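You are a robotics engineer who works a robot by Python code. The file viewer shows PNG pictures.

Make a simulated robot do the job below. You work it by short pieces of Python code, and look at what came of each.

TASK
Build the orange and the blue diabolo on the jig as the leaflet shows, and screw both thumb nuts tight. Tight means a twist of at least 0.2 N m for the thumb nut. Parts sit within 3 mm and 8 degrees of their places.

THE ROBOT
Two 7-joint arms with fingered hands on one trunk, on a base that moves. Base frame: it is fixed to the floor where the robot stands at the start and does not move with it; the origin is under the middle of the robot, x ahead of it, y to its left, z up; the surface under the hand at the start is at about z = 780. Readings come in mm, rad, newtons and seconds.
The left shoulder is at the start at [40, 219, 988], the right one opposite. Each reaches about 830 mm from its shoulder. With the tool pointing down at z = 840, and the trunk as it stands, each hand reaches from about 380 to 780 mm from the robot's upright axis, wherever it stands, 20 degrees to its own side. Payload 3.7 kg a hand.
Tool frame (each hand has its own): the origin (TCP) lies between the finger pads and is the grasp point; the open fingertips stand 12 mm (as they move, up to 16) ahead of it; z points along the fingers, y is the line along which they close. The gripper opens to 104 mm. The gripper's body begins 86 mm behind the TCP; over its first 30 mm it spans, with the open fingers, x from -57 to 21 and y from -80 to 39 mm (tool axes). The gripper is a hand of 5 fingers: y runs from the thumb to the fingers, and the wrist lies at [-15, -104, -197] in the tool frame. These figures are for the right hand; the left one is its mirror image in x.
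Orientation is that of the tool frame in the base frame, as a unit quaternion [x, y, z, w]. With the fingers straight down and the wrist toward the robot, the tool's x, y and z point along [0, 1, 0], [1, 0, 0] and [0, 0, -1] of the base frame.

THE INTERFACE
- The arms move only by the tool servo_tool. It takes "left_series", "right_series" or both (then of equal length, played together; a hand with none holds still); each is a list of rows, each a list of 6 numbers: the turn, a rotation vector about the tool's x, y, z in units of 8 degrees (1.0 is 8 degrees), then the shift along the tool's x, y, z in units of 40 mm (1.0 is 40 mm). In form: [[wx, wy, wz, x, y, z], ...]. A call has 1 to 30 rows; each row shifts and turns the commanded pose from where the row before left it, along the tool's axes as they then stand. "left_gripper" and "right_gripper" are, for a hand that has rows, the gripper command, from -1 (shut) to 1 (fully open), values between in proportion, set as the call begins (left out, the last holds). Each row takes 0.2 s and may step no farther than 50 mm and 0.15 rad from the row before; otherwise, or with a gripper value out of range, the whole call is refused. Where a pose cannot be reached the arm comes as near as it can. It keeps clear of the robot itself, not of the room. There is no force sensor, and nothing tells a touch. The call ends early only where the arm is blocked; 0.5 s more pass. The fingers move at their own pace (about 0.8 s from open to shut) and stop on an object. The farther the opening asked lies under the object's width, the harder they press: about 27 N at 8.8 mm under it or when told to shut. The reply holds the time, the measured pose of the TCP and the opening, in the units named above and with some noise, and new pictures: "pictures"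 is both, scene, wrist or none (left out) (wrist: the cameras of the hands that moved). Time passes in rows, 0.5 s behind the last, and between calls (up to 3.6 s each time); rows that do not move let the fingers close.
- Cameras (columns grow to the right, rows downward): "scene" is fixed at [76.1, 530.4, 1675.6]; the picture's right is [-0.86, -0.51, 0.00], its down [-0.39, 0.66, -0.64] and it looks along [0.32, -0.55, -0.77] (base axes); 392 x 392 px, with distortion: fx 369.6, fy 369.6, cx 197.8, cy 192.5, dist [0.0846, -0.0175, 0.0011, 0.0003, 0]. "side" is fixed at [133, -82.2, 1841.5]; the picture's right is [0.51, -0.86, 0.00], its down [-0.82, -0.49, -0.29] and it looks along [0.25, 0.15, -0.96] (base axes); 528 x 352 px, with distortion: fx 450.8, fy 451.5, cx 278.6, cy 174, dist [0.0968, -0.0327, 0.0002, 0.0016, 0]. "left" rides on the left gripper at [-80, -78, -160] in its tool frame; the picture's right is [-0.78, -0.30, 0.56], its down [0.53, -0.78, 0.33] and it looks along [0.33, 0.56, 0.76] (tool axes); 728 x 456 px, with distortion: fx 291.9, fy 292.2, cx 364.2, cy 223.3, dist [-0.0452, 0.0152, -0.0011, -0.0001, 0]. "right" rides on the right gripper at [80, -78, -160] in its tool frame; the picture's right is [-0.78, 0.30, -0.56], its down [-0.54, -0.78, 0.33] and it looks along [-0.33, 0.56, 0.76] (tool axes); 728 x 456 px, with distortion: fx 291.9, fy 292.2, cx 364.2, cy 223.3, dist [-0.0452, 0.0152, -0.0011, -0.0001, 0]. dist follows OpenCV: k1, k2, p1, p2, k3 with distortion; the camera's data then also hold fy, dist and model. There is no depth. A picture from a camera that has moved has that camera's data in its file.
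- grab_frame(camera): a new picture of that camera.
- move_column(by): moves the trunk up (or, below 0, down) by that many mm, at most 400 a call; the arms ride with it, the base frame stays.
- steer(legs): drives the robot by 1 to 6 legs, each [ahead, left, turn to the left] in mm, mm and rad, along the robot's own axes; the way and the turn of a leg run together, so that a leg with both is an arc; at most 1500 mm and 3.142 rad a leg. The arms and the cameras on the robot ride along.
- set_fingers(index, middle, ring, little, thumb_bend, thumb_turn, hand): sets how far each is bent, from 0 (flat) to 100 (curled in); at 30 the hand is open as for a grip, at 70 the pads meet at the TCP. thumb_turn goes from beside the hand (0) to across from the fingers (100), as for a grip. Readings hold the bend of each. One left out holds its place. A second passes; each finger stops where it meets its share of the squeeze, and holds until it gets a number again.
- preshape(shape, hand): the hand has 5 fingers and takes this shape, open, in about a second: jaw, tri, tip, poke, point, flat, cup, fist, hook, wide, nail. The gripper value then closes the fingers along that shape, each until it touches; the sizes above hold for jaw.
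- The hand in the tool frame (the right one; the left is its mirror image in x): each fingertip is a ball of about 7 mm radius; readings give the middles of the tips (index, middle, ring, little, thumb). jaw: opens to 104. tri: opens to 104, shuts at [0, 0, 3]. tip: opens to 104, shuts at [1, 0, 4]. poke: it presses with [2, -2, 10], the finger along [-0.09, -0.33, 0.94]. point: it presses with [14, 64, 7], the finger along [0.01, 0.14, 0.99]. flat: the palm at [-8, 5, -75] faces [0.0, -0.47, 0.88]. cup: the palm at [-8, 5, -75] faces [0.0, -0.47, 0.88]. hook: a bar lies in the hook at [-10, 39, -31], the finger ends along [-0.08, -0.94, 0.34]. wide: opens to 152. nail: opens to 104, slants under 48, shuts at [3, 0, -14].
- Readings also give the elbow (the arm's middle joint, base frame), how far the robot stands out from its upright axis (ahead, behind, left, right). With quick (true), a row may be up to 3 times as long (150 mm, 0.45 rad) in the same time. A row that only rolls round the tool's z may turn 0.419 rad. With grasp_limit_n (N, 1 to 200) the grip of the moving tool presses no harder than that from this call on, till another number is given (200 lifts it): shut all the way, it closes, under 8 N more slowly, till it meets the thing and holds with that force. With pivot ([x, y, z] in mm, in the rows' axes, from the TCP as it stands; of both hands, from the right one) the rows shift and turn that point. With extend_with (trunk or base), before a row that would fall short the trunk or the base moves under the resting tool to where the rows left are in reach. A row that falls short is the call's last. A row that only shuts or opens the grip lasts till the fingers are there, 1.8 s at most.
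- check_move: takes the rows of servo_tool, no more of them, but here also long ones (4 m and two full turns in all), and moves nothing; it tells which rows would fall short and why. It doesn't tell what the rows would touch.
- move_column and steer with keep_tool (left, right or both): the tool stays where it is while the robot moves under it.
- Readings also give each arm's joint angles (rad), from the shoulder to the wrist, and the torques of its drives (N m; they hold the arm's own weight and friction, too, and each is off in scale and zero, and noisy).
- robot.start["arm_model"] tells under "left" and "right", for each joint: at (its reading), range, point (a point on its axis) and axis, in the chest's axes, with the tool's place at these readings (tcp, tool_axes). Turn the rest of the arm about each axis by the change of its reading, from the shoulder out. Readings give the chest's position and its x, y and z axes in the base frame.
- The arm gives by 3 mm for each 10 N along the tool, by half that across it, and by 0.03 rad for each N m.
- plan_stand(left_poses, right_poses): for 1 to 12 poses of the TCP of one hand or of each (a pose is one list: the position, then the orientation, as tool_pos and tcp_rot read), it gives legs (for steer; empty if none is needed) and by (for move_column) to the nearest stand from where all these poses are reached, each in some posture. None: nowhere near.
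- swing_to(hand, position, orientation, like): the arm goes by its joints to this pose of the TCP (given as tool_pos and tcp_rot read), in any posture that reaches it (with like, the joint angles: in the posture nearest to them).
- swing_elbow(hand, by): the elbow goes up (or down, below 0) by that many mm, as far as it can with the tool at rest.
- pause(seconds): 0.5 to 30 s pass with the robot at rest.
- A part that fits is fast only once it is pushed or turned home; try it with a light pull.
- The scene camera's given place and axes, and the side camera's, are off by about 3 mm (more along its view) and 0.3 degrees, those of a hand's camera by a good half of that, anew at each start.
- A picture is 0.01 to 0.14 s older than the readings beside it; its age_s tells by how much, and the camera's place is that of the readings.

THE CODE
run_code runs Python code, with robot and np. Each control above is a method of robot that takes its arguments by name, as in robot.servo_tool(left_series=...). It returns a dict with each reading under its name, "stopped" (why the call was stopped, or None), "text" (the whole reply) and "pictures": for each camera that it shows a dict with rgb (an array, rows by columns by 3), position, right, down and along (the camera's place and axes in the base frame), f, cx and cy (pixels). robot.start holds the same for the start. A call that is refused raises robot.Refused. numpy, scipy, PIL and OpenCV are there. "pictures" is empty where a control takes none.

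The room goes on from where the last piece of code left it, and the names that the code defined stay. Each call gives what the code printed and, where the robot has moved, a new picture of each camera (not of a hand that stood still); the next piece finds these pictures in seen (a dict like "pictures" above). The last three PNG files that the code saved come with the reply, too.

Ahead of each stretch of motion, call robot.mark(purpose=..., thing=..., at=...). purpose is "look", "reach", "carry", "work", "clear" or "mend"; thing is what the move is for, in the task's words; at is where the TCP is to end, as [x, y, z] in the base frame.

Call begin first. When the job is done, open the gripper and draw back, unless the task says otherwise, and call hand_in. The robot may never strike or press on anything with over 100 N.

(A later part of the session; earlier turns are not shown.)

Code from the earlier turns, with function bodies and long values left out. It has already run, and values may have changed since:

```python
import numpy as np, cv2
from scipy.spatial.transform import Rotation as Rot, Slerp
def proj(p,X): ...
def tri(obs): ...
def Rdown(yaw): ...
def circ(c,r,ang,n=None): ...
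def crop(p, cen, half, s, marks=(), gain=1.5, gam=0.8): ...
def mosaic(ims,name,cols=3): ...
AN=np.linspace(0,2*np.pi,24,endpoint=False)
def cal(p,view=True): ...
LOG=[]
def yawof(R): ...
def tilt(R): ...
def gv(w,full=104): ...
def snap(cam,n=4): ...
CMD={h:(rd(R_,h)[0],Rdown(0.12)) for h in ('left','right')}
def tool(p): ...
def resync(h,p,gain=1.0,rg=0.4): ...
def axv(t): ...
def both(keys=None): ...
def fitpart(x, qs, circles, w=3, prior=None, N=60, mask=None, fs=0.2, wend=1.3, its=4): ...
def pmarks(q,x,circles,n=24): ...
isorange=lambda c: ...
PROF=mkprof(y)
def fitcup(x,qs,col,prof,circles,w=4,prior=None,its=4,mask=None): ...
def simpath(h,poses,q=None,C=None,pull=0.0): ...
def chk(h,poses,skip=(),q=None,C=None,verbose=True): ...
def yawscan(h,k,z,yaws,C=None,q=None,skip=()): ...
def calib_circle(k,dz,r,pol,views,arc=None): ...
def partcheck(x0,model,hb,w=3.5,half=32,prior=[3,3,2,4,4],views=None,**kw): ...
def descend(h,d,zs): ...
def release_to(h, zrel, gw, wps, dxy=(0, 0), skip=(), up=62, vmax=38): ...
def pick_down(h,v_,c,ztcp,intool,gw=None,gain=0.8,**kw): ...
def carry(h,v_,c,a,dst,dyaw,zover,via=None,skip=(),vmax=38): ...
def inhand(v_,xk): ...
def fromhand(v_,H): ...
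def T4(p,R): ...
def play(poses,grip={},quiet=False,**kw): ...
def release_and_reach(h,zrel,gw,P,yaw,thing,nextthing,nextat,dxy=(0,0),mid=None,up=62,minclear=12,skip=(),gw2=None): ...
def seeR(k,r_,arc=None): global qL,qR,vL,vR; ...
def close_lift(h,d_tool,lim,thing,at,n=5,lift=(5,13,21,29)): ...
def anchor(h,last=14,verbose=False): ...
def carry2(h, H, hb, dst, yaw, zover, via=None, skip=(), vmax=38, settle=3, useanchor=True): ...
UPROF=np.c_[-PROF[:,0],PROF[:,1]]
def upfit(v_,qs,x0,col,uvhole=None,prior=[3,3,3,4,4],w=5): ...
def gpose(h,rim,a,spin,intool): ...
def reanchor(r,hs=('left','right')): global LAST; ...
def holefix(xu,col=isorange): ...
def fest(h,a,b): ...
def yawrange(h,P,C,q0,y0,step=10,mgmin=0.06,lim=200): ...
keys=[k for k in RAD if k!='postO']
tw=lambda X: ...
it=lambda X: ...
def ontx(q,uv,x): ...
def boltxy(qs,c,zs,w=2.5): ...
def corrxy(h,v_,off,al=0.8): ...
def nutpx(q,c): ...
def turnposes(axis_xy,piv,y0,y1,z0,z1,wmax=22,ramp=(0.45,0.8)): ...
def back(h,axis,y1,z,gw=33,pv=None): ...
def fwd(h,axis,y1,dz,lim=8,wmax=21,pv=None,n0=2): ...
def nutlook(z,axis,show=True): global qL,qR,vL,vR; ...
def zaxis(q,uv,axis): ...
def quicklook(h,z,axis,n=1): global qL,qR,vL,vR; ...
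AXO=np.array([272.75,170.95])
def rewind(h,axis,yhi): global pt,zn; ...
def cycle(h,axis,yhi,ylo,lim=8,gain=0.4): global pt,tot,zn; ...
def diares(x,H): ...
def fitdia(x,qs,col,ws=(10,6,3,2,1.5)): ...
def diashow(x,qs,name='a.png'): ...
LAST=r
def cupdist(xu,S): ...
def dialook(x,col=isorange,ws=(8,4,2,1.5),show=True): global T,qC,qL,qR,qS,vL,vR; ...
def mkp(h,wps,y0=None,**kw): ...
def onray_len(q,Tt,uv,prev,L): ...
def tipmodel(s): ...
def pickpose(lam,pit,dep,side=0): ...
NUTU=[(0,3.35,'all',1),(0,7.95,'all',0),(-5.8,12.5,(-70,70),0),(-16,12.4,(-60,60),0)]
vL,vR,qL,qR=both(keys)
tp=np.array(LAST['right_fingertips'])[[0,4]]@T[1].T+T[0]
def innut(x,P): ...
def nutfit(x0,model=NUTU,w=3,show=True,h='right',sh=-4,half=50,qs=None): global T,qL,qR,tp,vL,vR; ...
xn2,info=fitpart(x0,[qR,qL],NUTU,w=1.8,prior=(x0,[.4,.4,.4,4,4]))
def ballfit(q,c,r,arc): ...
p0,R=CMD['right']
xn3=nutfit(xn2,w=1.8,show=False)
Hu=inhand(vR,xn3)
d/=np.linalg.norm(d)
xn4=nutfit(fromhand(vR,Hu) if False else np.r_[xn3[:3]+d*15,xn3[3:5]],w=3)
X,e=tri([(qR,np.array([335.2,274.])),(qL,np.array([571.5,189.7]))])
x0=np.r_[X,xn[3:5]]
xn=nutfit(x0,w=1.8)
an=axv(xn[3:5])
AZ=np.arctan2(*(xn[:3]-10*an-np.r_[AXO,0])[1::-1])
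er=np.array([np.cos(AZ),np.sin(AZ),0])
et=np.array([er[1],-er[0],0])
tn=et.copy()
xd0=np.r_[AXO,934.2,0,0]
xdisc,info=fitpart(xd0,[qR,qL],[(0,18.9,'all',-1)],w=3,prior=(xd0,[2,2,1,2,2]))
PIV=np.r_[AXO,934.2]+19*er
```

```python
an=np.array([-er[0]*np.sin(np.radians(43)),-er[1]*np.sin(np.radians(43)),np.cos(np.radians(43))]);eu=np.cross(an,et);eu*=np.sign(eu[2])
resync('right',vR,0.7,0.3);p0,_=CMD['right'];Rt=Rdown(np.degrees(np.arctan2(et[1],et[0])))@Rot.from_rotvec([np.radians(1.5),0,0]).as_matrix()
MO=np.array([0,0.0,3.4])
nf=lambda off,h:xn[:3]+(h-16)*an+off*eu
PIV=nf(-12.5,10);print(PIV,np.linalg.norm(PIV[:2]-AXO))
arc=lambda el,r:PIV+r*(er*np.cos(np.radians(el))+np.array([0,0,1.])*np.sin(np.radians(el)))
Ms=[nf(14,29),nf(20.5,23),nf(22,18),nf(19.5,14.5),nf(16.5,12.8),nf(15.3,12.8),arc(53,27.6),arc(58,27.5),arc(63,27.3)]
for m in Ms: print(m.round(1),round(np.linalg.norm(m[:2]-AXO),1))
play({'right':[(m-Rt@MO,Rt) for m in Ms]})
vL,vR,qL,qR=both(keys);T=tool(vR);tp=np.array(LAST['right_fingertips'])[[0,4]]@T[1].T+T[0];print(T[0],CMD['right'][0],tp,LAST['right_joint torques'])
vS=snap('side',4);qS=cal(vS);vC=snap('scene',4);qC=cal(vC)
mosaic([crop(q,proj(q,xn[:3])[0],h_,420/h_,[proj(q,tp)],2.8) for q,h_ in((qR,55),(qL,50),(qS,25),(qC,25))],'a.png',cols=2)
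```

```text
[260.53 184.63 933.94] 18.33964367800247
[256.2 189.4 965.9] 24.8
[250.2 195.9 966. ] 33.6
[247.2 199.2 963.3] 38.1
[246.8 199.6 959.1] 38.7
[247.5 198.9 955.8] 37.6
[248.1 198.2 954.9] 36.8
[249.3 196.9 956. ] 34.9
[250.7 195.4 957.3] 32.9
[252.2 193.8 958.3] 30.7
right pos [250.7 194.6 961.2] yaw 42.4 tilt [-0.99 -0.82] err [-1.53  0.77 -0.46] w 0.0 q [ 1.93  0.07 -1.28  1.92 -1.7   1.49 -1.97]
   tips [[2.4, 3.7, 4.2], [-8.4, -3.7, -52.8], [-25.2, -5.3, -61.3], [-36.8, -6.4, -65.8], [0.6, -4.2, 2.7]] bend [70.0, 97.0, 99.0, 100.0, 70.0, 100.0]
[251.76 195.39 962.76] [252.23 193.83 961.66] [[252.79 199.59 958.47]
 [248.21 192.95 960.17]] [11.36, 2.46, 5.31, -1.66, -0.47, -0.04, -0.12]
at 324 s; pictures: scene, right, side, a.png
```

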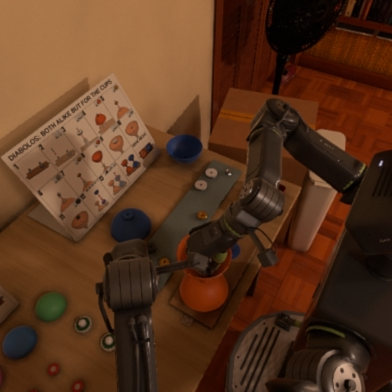

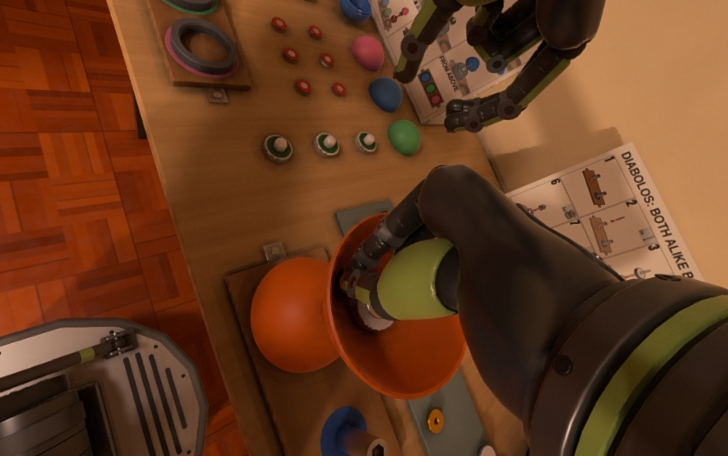

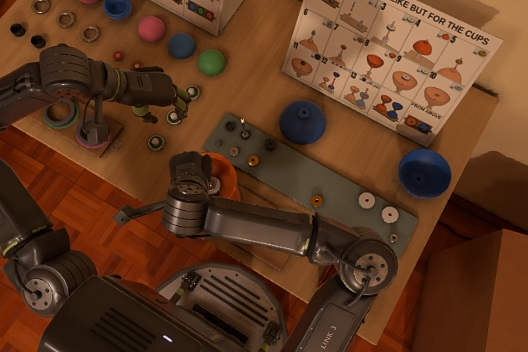

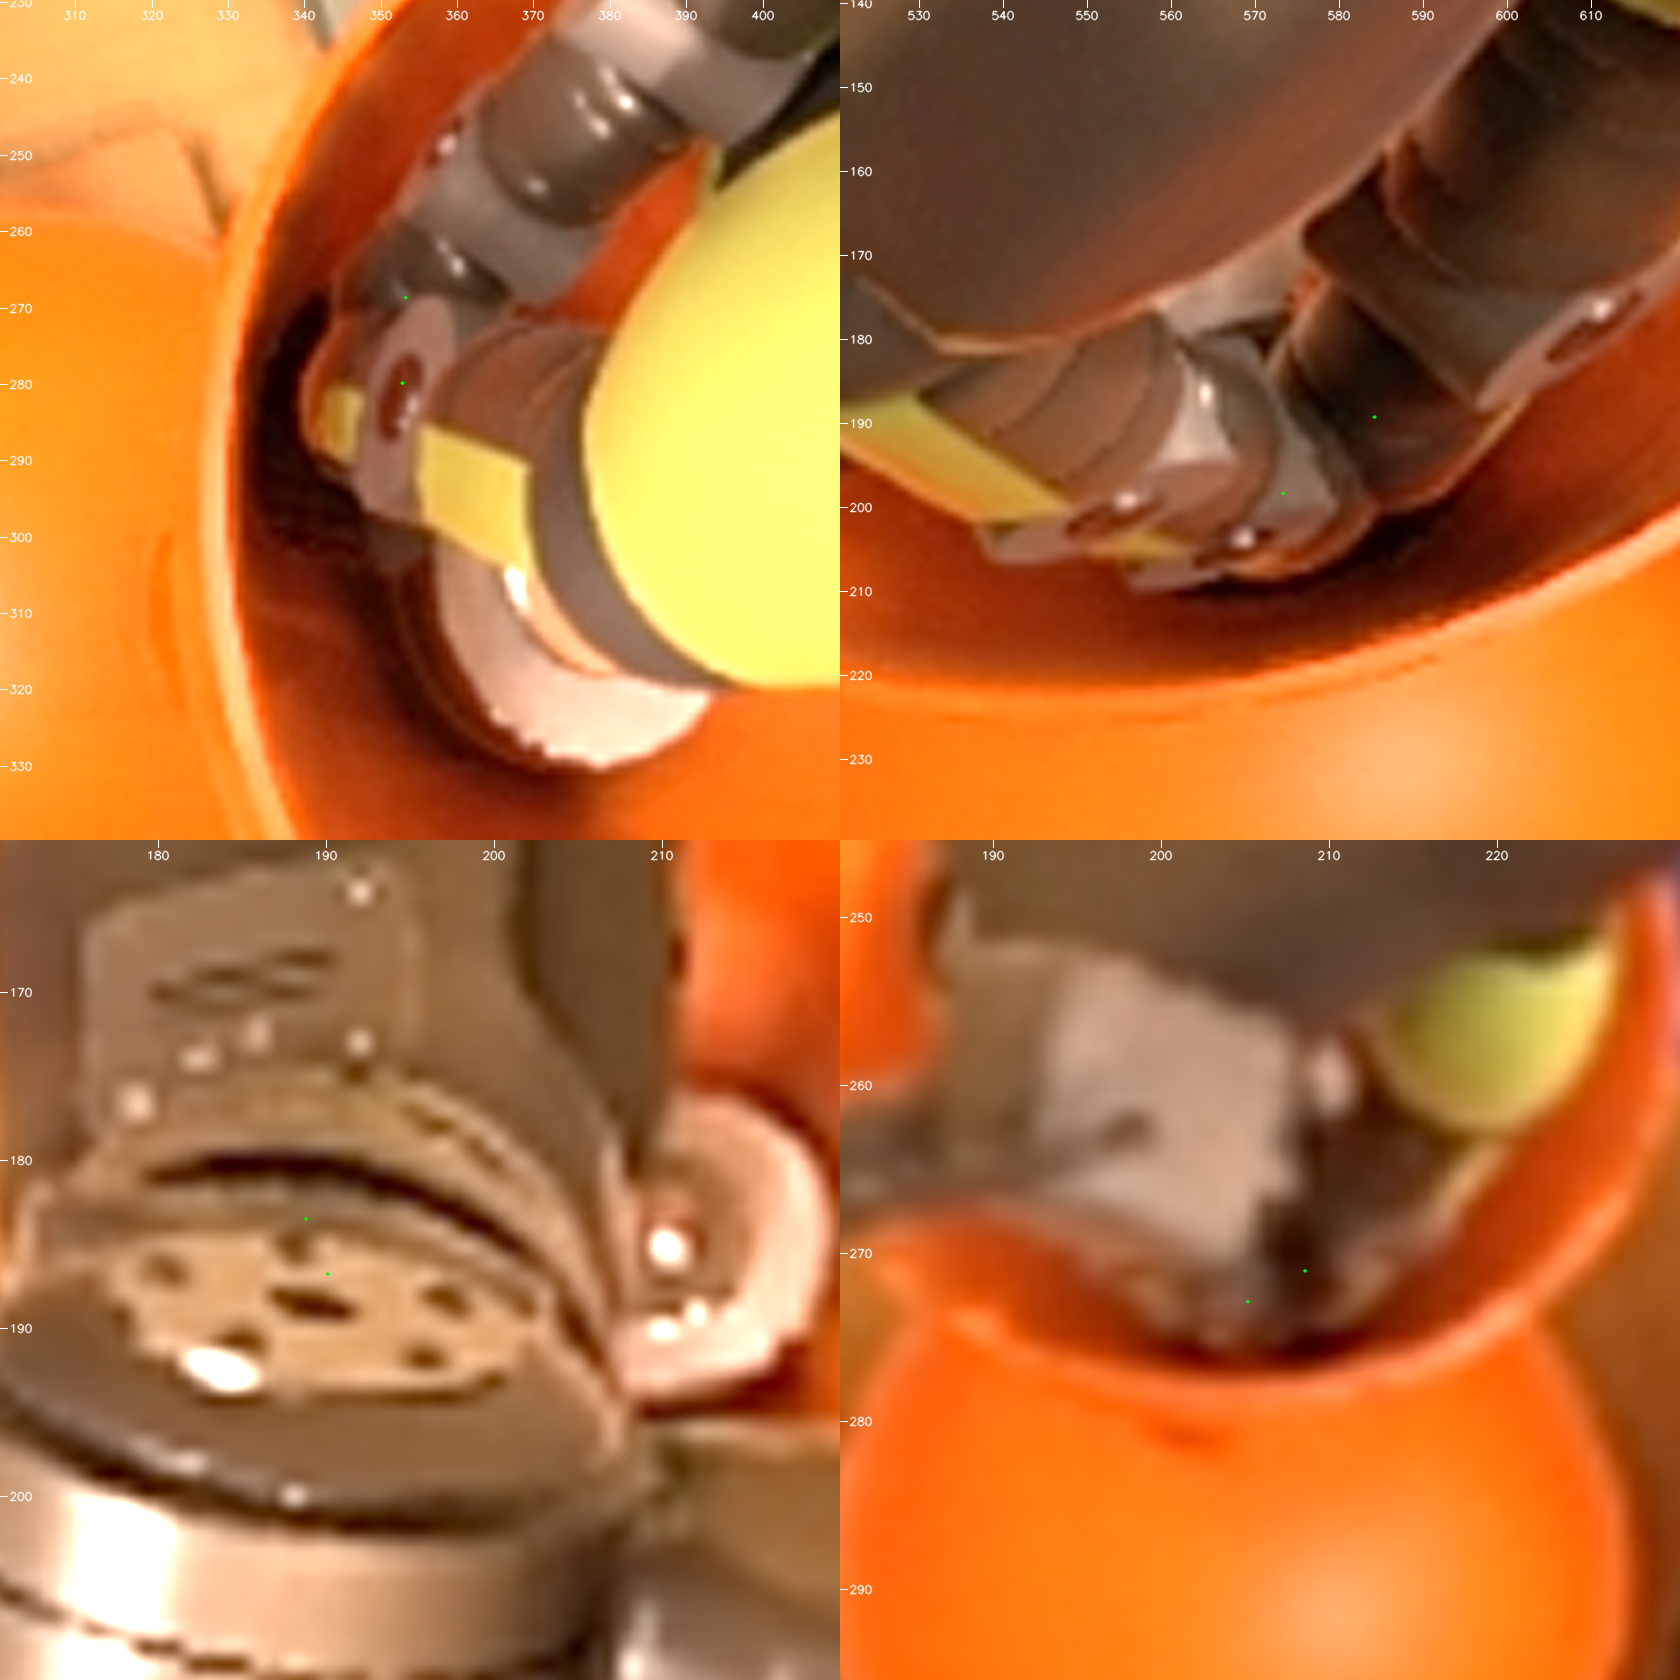

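```python
xd0=np.r_[AXO-5*er[:2],935,0,0];xdisc,info=fitpart(xd0,[qR],[(0,18.9,(20,170),-1),(0,18.9,(-170,-20),-1)],w=4,prior=(xd0,[4,4,.5,2,2]));print('disc',xdisc,info)
xl2,i2=fitcup(np.r_[AXO,879.2,0,0],[qR,qL,qS,qC],isorange,PROF,[],w=5);print('lower',xl2,i2)
xu2,i2=fitcup(np.r_[AXO-3*er[:2],912,0,0],[qR,qL,qS,qC],isorange,UPROF,[],w=7);print('upper',xu2,i2)
def tumbled(th,shift):
    Rr_=Rot.from_rotvec(np.cross(an,-eu)*np.radians(th)).as_matrix();a=Rr_@an;c=PIV+shift+Rr_@(xn[:3]-PIV);return c,a
def nutmarks(q,c,a): return [proj(q,circ(c-d*a,r_,np.linspace(0,2*np.pi,36),a)) for d,r_ in((0,8),(6,12.5),(16,12.5))]
sh=np.r_[xdisc[:2]-AXO,0.7]
mosaic([crop(qR,(350,290),35,7,nutmarks(qR,*tumbled(th,sh))+[proj(qR,circ(xdisc[:3],19,AN))],4) for th in(0,15,30)]+[crop(qL,(575,195),35,7,nutmarks(qL,*tumbled(th,sh)),4) for th in(0,15,30)]+[crop(qR,(350,290),35,7,[],5)],'a.png')
```

```text
disc [276.73 167.08 935.03  -0.06   6.75] [(0, 0, 18.9, 24, -0.01, 0.22), (0, 0, 18.9, 7, -0.26, 0.47)]
lower [272.2  170.   879.82   2.09  -2.81] [(62, -0.1, 0.11), (53, 0.01, 0.1), (8, -0.5, 0.55), (61, -0.01, 0.1)]
upper [275.73 166.17 912.89  -0.8    2.21] [(39, 0.07, 0.19), (27, 0.02, 0.2), (25, 0.01, 0.3), (31, -0.19, 0.41)]
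at 324 s; pictures: a.png
```

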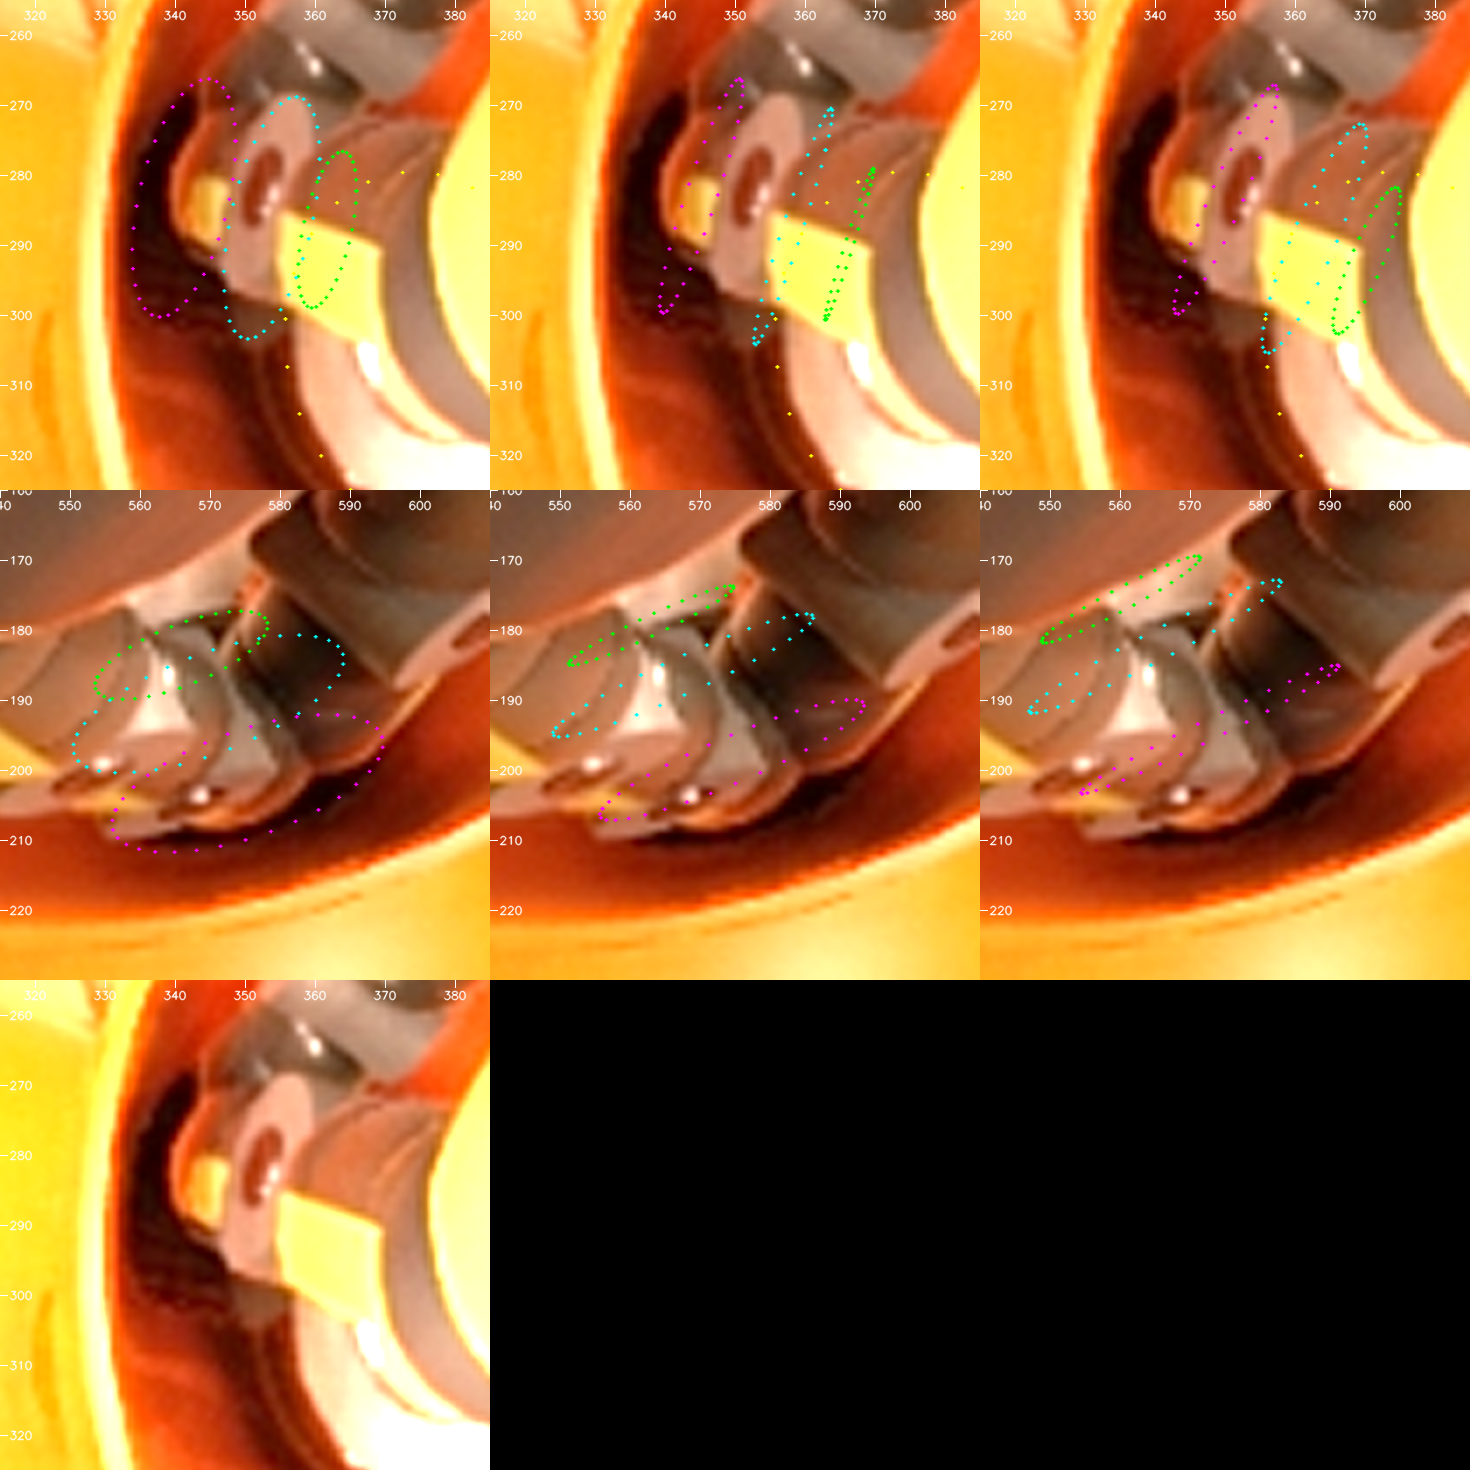

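```python
def tlook():
    global vL,vR,qL,qR,T,tp,xdisc
    vL,vR,qL,qR=both(keys);T=tool(vR);tp=np.array(LAST['right_fingertips'])[[0,4]]@T[1].T+T[0]
    xl2,i2=fitcup(np.r_[AXO,879.2,0,0],[qR,qL],isorange,PROF,[],w=5)
    print(T[0],CMD['right'][0],'M',tp.mean(0),LAST['right_joint torques'][:3],'lower',xl2)
    return [crop(qR,(352,288),40,6,[proj(qR,tp)],4.5),crop(qL,(572,192),40,6,[proj(qL,tp)],4)]
p0,R=CMD['right'];ims=[]
play({'right':[(p0+[0,0,z]-er*s,R) for z,s in((0.8,0.3),(1.6,0.6),(2.4,1.0))]},quiet=True);ims+=tlook()
mosaic(ims,'a.png',cols=2)
```

```text
[251.72 193.67 963.73] [252.91 193.1  964.06] M [250.95 194.32 960.23] [11.74, 2.52, 6.22] lower [269.65 171.68 879.04  -2.15   0.26]
at 324 s; pictures: scene, side, a.png
```

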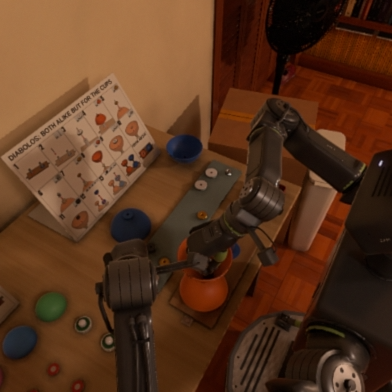

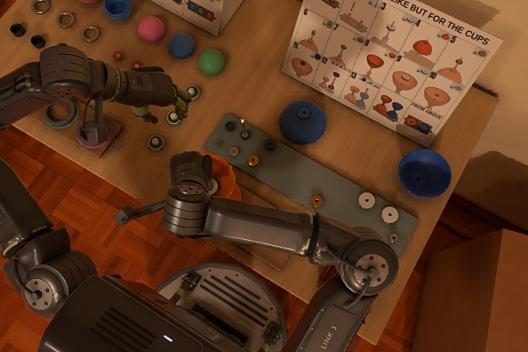

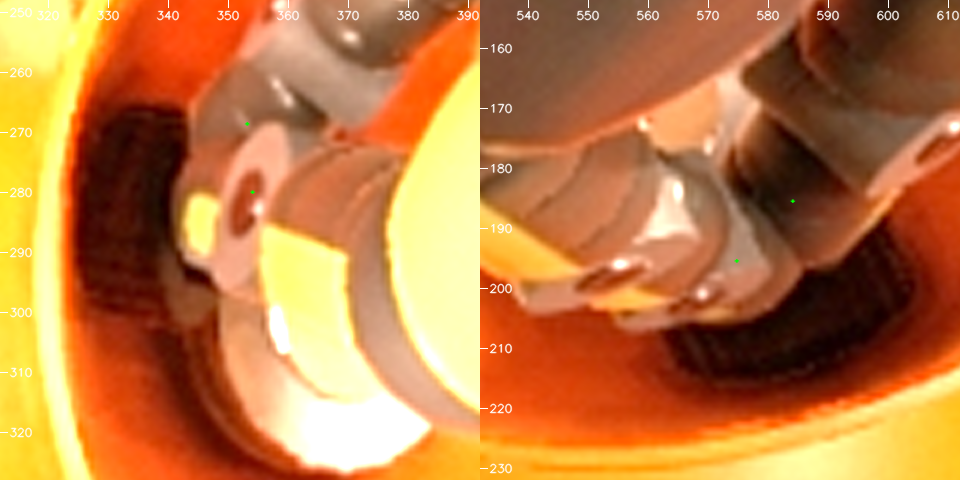

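```python
p0,R=CMD['right'];Pn=nf(3,24)-R@MO
play({'right':[(p0+[0,0,4],R),(0.5*(p0+Pn)+[0,0,5],R),(Pn,R)]},{'right':gv(31)},grasp_limit_n=10)
xq=nutfit(xn,w=4)
```

```text
right pos [258.9 185.8 954.9] yaw 42.5 tilt [-1.18 -0.98] err [-0.49 -0.21 -3.25] w 31.5 q [ 1.91  0.1  -1.29  1.94 -1.71  1.48 -1.99]
   tips [[0.2, 21.6, 3.9], [-9.1, -3.9, -47.3], [-23.9, -7.5, -55.0], [-35.4, -8.1, -62.5], [-0.3, -23.0, 2.8]] bend [58.0, 93.0, 95.0, 96.0, 58.0, 100.0]
[259.15 188.07 956.36] [255.46 187.6  948.71  37.42 -35.39] [(0, 0, 3.35, 15, -0.16, 0.26), (0, 0, 7.95, 23, 0.41, 0.53), (0, -5.8, 12.5, 13, -0.14, 0.35), (0, -16, 12.4, 8, -0.48, 0.48), (1, 0, 3.35, 23, -0.03, 0.12), (1, 0, 7.95, 23, -0.23, 0.37), (1, -5.8, 12.5, 7, 0.11, 0.12), (1, -16, 12.4, 2, 1.09, 1.09)] 
tips in nut [[ 24.27   0.93  21.05]
 [-20.32   2.26  20.34]]
at 325 s; pictures: scene, right, side, a.png
```

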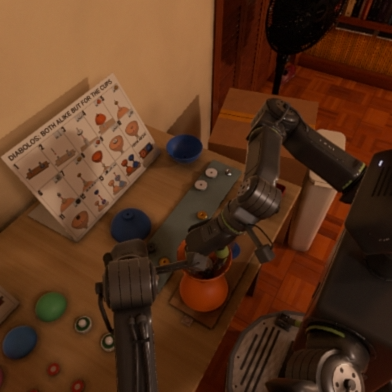

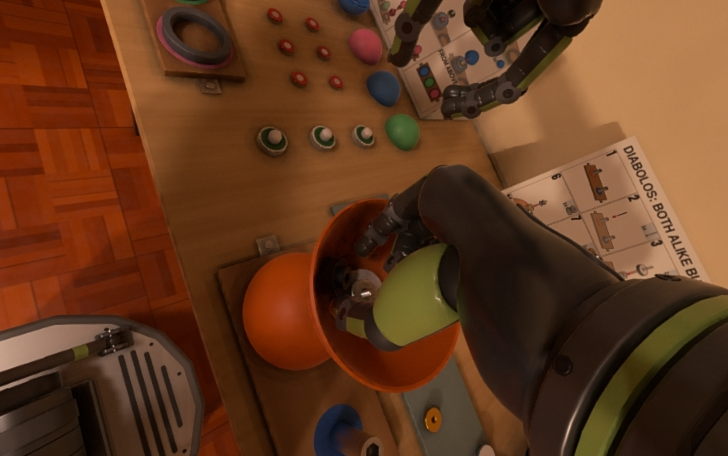

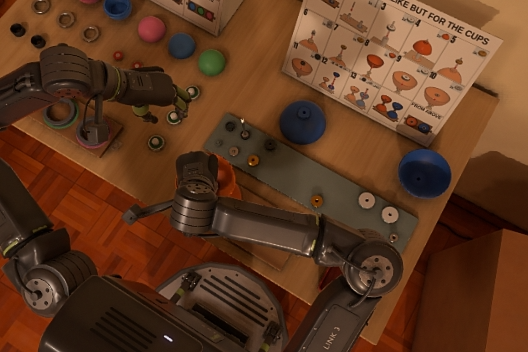

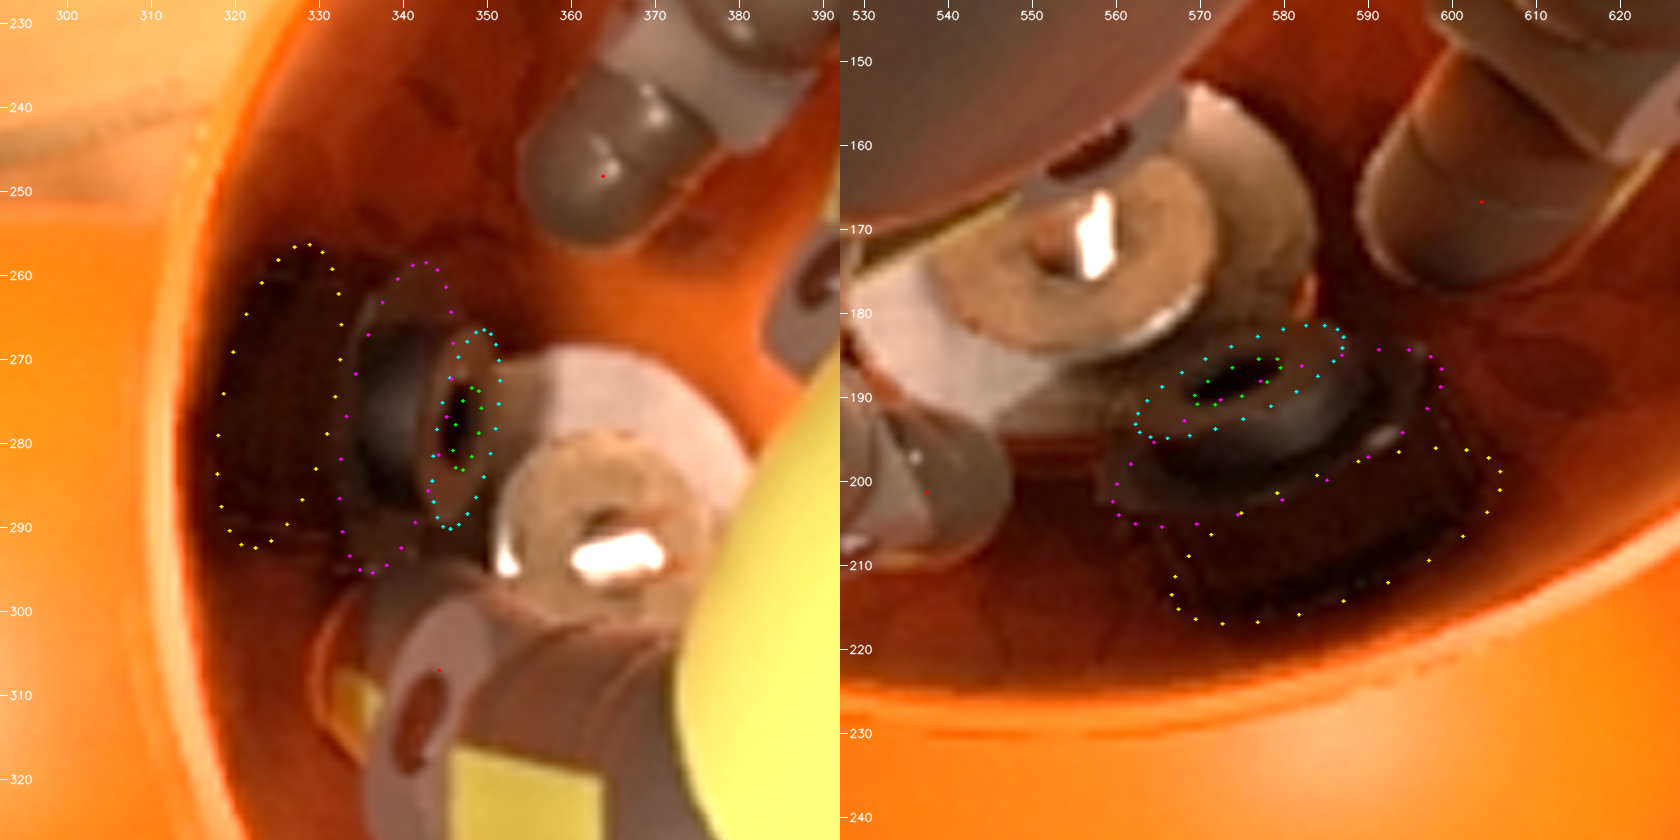

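```python
import inspect
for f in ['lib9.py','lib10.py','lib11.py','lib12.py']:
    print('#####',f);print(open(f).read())
xq=nutfit(xq)
```

```text
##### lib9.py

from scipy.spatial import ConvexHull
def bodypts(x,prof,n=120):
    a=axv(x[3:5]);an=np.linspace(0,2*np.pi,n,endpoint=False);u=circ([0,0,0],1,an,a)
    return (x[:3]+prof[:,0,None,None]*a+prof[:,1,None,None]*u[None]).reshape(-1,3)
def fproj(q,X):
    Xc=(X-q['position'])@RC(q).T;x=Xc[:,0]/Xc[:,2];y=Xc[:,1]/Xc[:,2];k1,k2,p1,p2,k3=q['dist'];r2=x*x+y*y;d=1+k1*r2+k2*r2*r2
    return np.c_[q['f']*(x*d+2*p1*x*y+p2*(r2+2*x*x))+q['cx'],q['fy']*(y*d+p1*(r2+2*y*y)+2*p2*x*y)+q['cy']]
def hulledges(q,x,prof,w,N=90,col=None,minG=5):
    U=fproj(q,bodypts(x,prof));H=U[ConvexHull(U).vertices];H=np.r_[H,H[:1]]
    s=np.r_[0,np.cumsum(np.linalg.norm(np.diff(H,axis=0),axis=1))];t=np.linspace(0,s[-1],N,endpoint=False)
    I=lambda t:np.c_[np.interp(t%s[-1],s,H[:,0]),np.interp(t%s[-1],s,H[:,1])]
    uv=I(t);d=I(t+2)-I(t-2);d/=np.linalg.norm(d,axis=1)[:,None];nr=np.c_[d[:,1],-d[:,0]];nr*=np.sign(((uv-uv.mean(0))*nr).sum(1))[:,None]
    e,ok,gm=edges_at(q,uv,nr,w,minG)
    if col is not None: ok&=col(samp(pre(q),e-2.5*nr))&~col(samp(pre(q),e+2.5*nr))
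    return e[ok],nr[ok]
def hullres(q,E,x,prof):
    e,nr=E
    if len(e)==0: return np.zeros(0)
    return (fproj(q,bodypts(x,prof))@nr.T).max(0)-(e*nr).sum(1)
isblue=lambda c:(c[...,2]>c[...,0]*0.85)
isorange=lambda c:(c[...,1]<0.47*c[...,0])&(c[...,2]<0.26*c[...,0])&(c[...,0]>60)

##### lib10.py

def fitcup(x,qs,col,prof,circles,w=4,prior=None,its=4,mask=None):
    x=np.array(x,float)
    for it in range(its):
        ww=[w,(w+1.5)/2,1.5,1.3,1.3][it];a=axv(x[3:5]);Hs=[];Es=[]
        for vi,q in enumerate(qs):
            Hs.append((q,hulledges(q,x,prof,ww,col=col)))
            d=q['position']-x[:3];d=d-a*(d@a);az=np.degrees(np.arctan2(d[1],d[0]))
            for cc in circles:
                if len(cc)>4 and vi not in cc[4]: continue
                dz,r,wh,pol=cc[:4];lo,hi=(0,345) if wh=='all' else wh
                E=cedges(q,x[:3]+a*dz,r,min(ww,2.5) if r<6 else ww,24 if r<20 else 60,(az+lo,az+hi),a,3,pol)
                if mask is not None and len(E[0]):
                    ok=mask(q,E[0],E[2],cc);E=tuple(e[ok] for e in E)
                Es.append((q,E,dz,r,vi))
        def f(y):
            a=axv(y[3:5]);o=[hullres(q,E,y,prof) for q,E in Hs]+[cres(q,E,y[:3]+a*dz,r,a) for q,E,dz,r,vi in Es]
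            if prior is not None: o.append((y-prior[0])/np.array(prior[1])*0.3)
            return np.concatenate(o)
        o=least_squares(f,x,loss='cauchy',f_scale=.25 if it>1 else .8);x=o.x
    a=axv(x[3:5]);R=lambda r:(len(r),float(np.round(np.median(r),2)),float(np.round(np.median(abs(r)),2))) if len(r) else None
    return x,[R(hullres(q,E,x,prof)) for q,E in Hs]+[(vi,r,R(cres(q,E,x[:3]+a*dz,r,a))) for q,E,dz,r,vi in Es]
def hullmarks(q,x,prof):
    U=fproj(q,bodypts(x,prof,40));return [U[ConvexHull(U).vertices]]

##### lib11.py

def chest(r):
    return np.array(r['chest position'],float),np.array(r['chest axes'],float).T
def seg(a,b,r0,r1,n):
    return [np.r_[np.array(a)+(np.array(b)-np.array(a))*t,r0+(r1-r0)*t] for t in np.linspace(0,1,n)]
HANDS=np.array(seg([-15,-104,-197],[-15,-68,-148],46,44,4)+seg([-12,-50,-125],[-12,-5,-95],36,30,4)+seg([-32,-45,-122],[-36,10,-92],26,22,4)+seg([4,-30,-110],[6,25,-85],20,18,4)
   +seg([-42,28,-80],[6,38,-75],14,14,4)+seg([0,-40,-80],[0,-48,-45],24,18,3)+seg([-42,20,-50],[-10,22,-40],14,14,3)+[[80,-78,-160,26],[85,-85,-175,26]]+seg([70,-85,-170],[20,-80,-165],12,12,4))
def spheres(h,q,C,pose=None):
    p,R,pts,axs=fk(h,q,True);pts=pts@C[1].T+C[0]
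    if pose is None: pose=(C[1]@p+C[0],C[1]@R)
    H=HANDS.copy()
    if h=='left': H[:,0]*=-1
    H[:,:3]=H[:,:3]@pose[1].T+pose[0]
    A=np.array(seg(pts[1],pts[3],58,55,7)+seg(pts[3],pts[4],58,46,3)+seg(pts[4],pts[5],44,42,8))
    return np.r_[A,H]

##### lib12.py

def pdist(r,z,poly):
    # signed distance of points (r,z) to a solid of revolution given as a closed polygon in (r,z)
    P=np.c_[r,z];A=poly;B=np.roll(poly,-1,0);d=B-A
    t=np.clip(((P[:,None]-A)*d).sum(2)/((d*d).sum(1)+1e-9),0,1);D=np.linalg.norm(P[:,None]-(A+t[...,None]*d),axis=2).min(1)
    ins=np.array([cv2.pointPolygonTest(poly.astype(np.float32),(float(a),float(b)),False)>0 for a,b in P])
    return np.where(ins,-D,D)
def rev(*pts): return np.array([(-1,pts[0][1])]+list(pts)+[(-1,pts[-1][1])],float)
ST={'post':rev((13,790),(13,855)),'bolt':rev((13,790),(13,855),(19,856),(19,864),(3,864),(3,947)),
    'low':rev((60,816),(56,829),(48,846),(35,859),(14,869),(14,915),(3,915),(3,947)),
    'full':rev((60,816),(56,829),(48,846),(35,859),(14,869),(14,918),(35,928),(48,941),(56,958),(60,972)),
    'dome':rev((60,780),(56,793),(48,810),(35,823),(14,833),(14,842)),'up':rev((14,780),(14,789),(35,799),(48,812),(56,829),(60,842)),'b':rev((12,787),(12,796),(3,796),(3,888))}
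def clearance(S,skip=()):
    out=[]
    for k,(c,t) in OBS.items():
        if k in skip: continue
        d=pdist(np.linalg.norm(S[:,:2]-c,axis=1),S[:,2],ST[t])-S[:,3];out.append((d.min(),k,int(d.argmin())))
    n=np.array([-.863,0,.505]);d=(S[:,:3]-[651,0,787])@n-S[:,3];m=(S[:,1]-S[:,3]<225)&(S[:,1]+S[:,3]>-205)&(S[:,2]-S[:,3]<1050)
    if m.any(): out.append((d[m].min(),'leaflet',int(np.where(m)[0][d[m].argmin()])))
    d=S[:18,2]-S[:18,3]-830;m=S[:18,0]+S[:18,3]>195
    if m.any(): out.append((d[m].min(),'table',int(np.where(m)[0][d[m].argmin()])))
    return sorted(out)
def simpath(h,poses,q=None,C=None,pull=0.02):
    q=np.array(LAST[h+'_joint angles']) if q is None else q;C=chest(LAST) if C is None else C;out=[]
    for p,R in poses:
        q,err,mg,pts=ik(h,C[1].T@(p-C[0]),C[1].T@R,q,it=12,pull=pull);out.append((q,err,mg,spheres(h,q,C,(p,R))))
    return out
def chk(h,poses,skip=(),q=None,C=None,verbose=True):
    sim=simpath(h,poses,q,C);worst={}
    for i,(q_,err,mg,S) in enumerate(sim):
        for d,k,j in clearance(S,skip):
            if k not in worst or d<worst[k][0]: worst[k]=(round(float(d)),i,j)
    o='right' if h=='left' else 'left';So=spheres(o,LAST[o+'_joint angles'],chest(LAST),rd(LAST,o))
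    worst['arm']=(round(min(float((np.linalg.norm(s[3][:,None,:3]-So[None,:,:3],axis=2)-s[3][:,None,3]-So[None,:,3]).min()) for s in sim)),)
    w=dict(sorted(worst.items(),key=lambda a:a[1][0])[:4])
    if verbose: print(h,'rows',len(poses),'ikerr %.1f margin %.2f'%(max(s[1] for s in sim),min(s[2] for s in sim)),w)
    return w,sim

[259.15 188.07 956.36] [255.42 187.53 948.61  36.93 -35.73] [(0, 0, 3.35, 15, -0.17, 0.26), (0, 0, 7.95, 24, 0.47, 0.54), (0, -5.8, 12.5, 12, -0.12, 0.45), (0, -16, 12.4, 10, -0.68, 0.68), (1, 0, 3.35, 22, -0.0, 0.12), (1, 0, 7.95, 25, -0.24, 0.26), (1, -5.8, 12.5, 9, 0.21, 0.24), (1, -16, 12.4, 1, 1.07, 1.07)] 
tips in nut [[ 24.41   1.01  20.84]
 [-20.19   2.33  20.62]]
at 325 s; pictures: a.png
```

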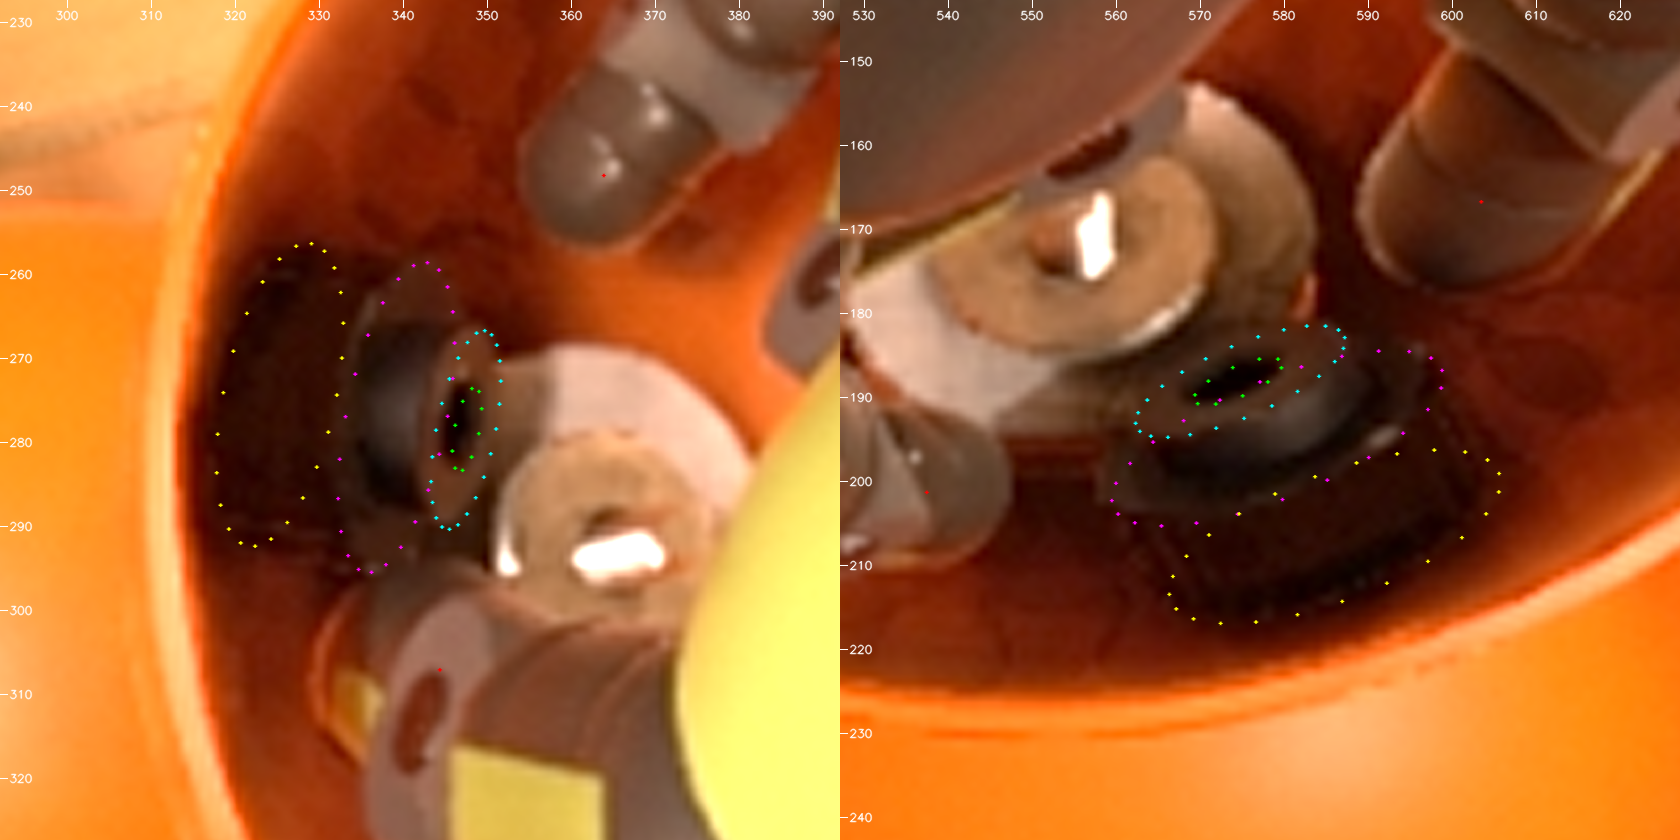

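```python
sc=snap('scene');sd_=snap('side')
def up(p,s=2,g=1.3):
    im=cv2.resize(np.asarray(p['rgb'],np.float32),None,fx=s,fy=s,interpolation=cv2.INTER_CUBIC)
    return (np.clip(im/255*g,0,1)**0.8*255).astype(np.uint8)
mosaic([up(vR,2),up(vL,2)],'a.png',cols=1)
mosaic([up(sc,2.2),up(sd_,2)],'b.png',cols=2)
print(CMD['right'][0],tilt(CMD['right'][1]),yawof(CMD['right'][1]));print(CMD['right'][1])
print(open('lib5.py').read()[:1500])
print(MO,PIV,an,eu,er,et,tn,xn)
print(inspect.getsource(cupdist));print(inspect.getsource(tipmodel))
```

```text
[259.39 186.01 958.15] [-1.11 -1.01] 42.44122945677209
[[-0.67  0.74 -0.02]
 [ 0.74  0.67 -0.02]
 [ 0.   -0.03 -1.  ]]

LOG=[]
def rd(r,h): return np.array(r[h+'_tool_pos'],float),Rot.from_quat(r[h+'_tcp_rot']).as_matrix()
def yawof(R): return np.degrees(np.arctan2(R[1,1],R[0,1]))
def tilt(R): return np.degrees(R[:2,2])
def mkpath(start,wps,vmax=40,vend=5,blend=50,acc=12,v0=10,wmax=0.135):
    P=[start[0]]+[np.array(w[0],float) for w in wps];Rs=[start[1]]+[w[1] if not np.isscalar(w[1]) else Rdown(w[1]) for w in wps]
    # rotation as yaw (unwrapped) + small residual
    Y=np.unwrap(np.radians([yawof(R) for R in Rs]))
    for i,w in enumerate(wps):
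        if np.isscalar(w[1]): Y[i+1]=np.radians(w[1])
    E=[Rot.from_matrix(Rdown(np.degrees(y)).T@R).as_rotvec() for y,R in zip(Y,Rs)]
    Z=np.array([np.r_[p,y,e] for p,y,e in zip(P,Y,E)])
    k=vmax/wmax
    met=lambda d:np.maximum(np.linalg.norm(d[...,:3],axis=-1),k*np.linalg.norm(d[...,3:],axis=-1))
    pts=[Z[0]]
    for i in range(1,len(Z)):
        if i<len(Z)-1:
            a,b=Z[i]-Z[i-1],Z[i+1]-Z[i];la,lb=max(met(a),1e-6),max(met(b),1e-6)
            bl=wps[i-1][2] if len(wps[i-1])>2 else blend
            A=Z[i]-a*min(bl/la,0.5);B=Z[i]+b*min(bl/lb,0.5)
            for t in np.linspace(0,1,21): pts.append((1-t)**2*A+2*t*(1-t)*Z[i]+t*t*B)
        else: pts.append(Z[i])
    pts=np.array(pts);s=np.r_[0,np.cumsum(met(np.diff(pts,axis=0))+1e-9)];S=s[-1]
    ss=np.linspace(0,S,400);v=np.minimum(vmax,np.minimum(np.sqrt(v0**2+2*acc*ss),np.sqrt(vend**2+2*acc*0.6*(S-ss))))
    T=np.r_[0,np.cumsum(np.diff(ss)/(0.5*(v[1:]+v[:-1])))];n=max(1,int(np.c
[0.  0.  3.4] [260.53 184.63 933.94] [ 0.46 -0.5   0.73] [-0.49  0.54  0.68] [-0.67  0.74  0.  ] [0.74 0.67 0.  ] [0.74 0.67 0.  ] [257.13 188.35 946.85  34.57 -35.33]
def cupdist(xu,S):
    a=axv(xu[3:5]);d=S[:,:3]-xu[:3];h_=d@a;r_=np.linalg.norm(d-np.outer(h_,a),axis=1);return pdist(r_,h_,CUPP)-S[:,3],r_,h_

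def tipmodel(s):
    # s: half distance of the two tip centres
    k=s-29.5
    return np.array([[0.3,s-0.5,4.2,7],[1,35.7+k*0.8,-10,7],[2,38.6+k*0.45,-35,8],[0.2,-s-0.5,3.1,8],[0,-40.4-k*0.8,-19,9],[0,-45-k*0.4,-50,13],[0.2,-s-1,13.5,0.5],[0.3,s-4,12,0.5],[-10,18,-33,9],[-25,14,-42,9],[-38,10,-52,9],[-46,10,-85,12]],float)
at 325 s; pictures: a.png
```

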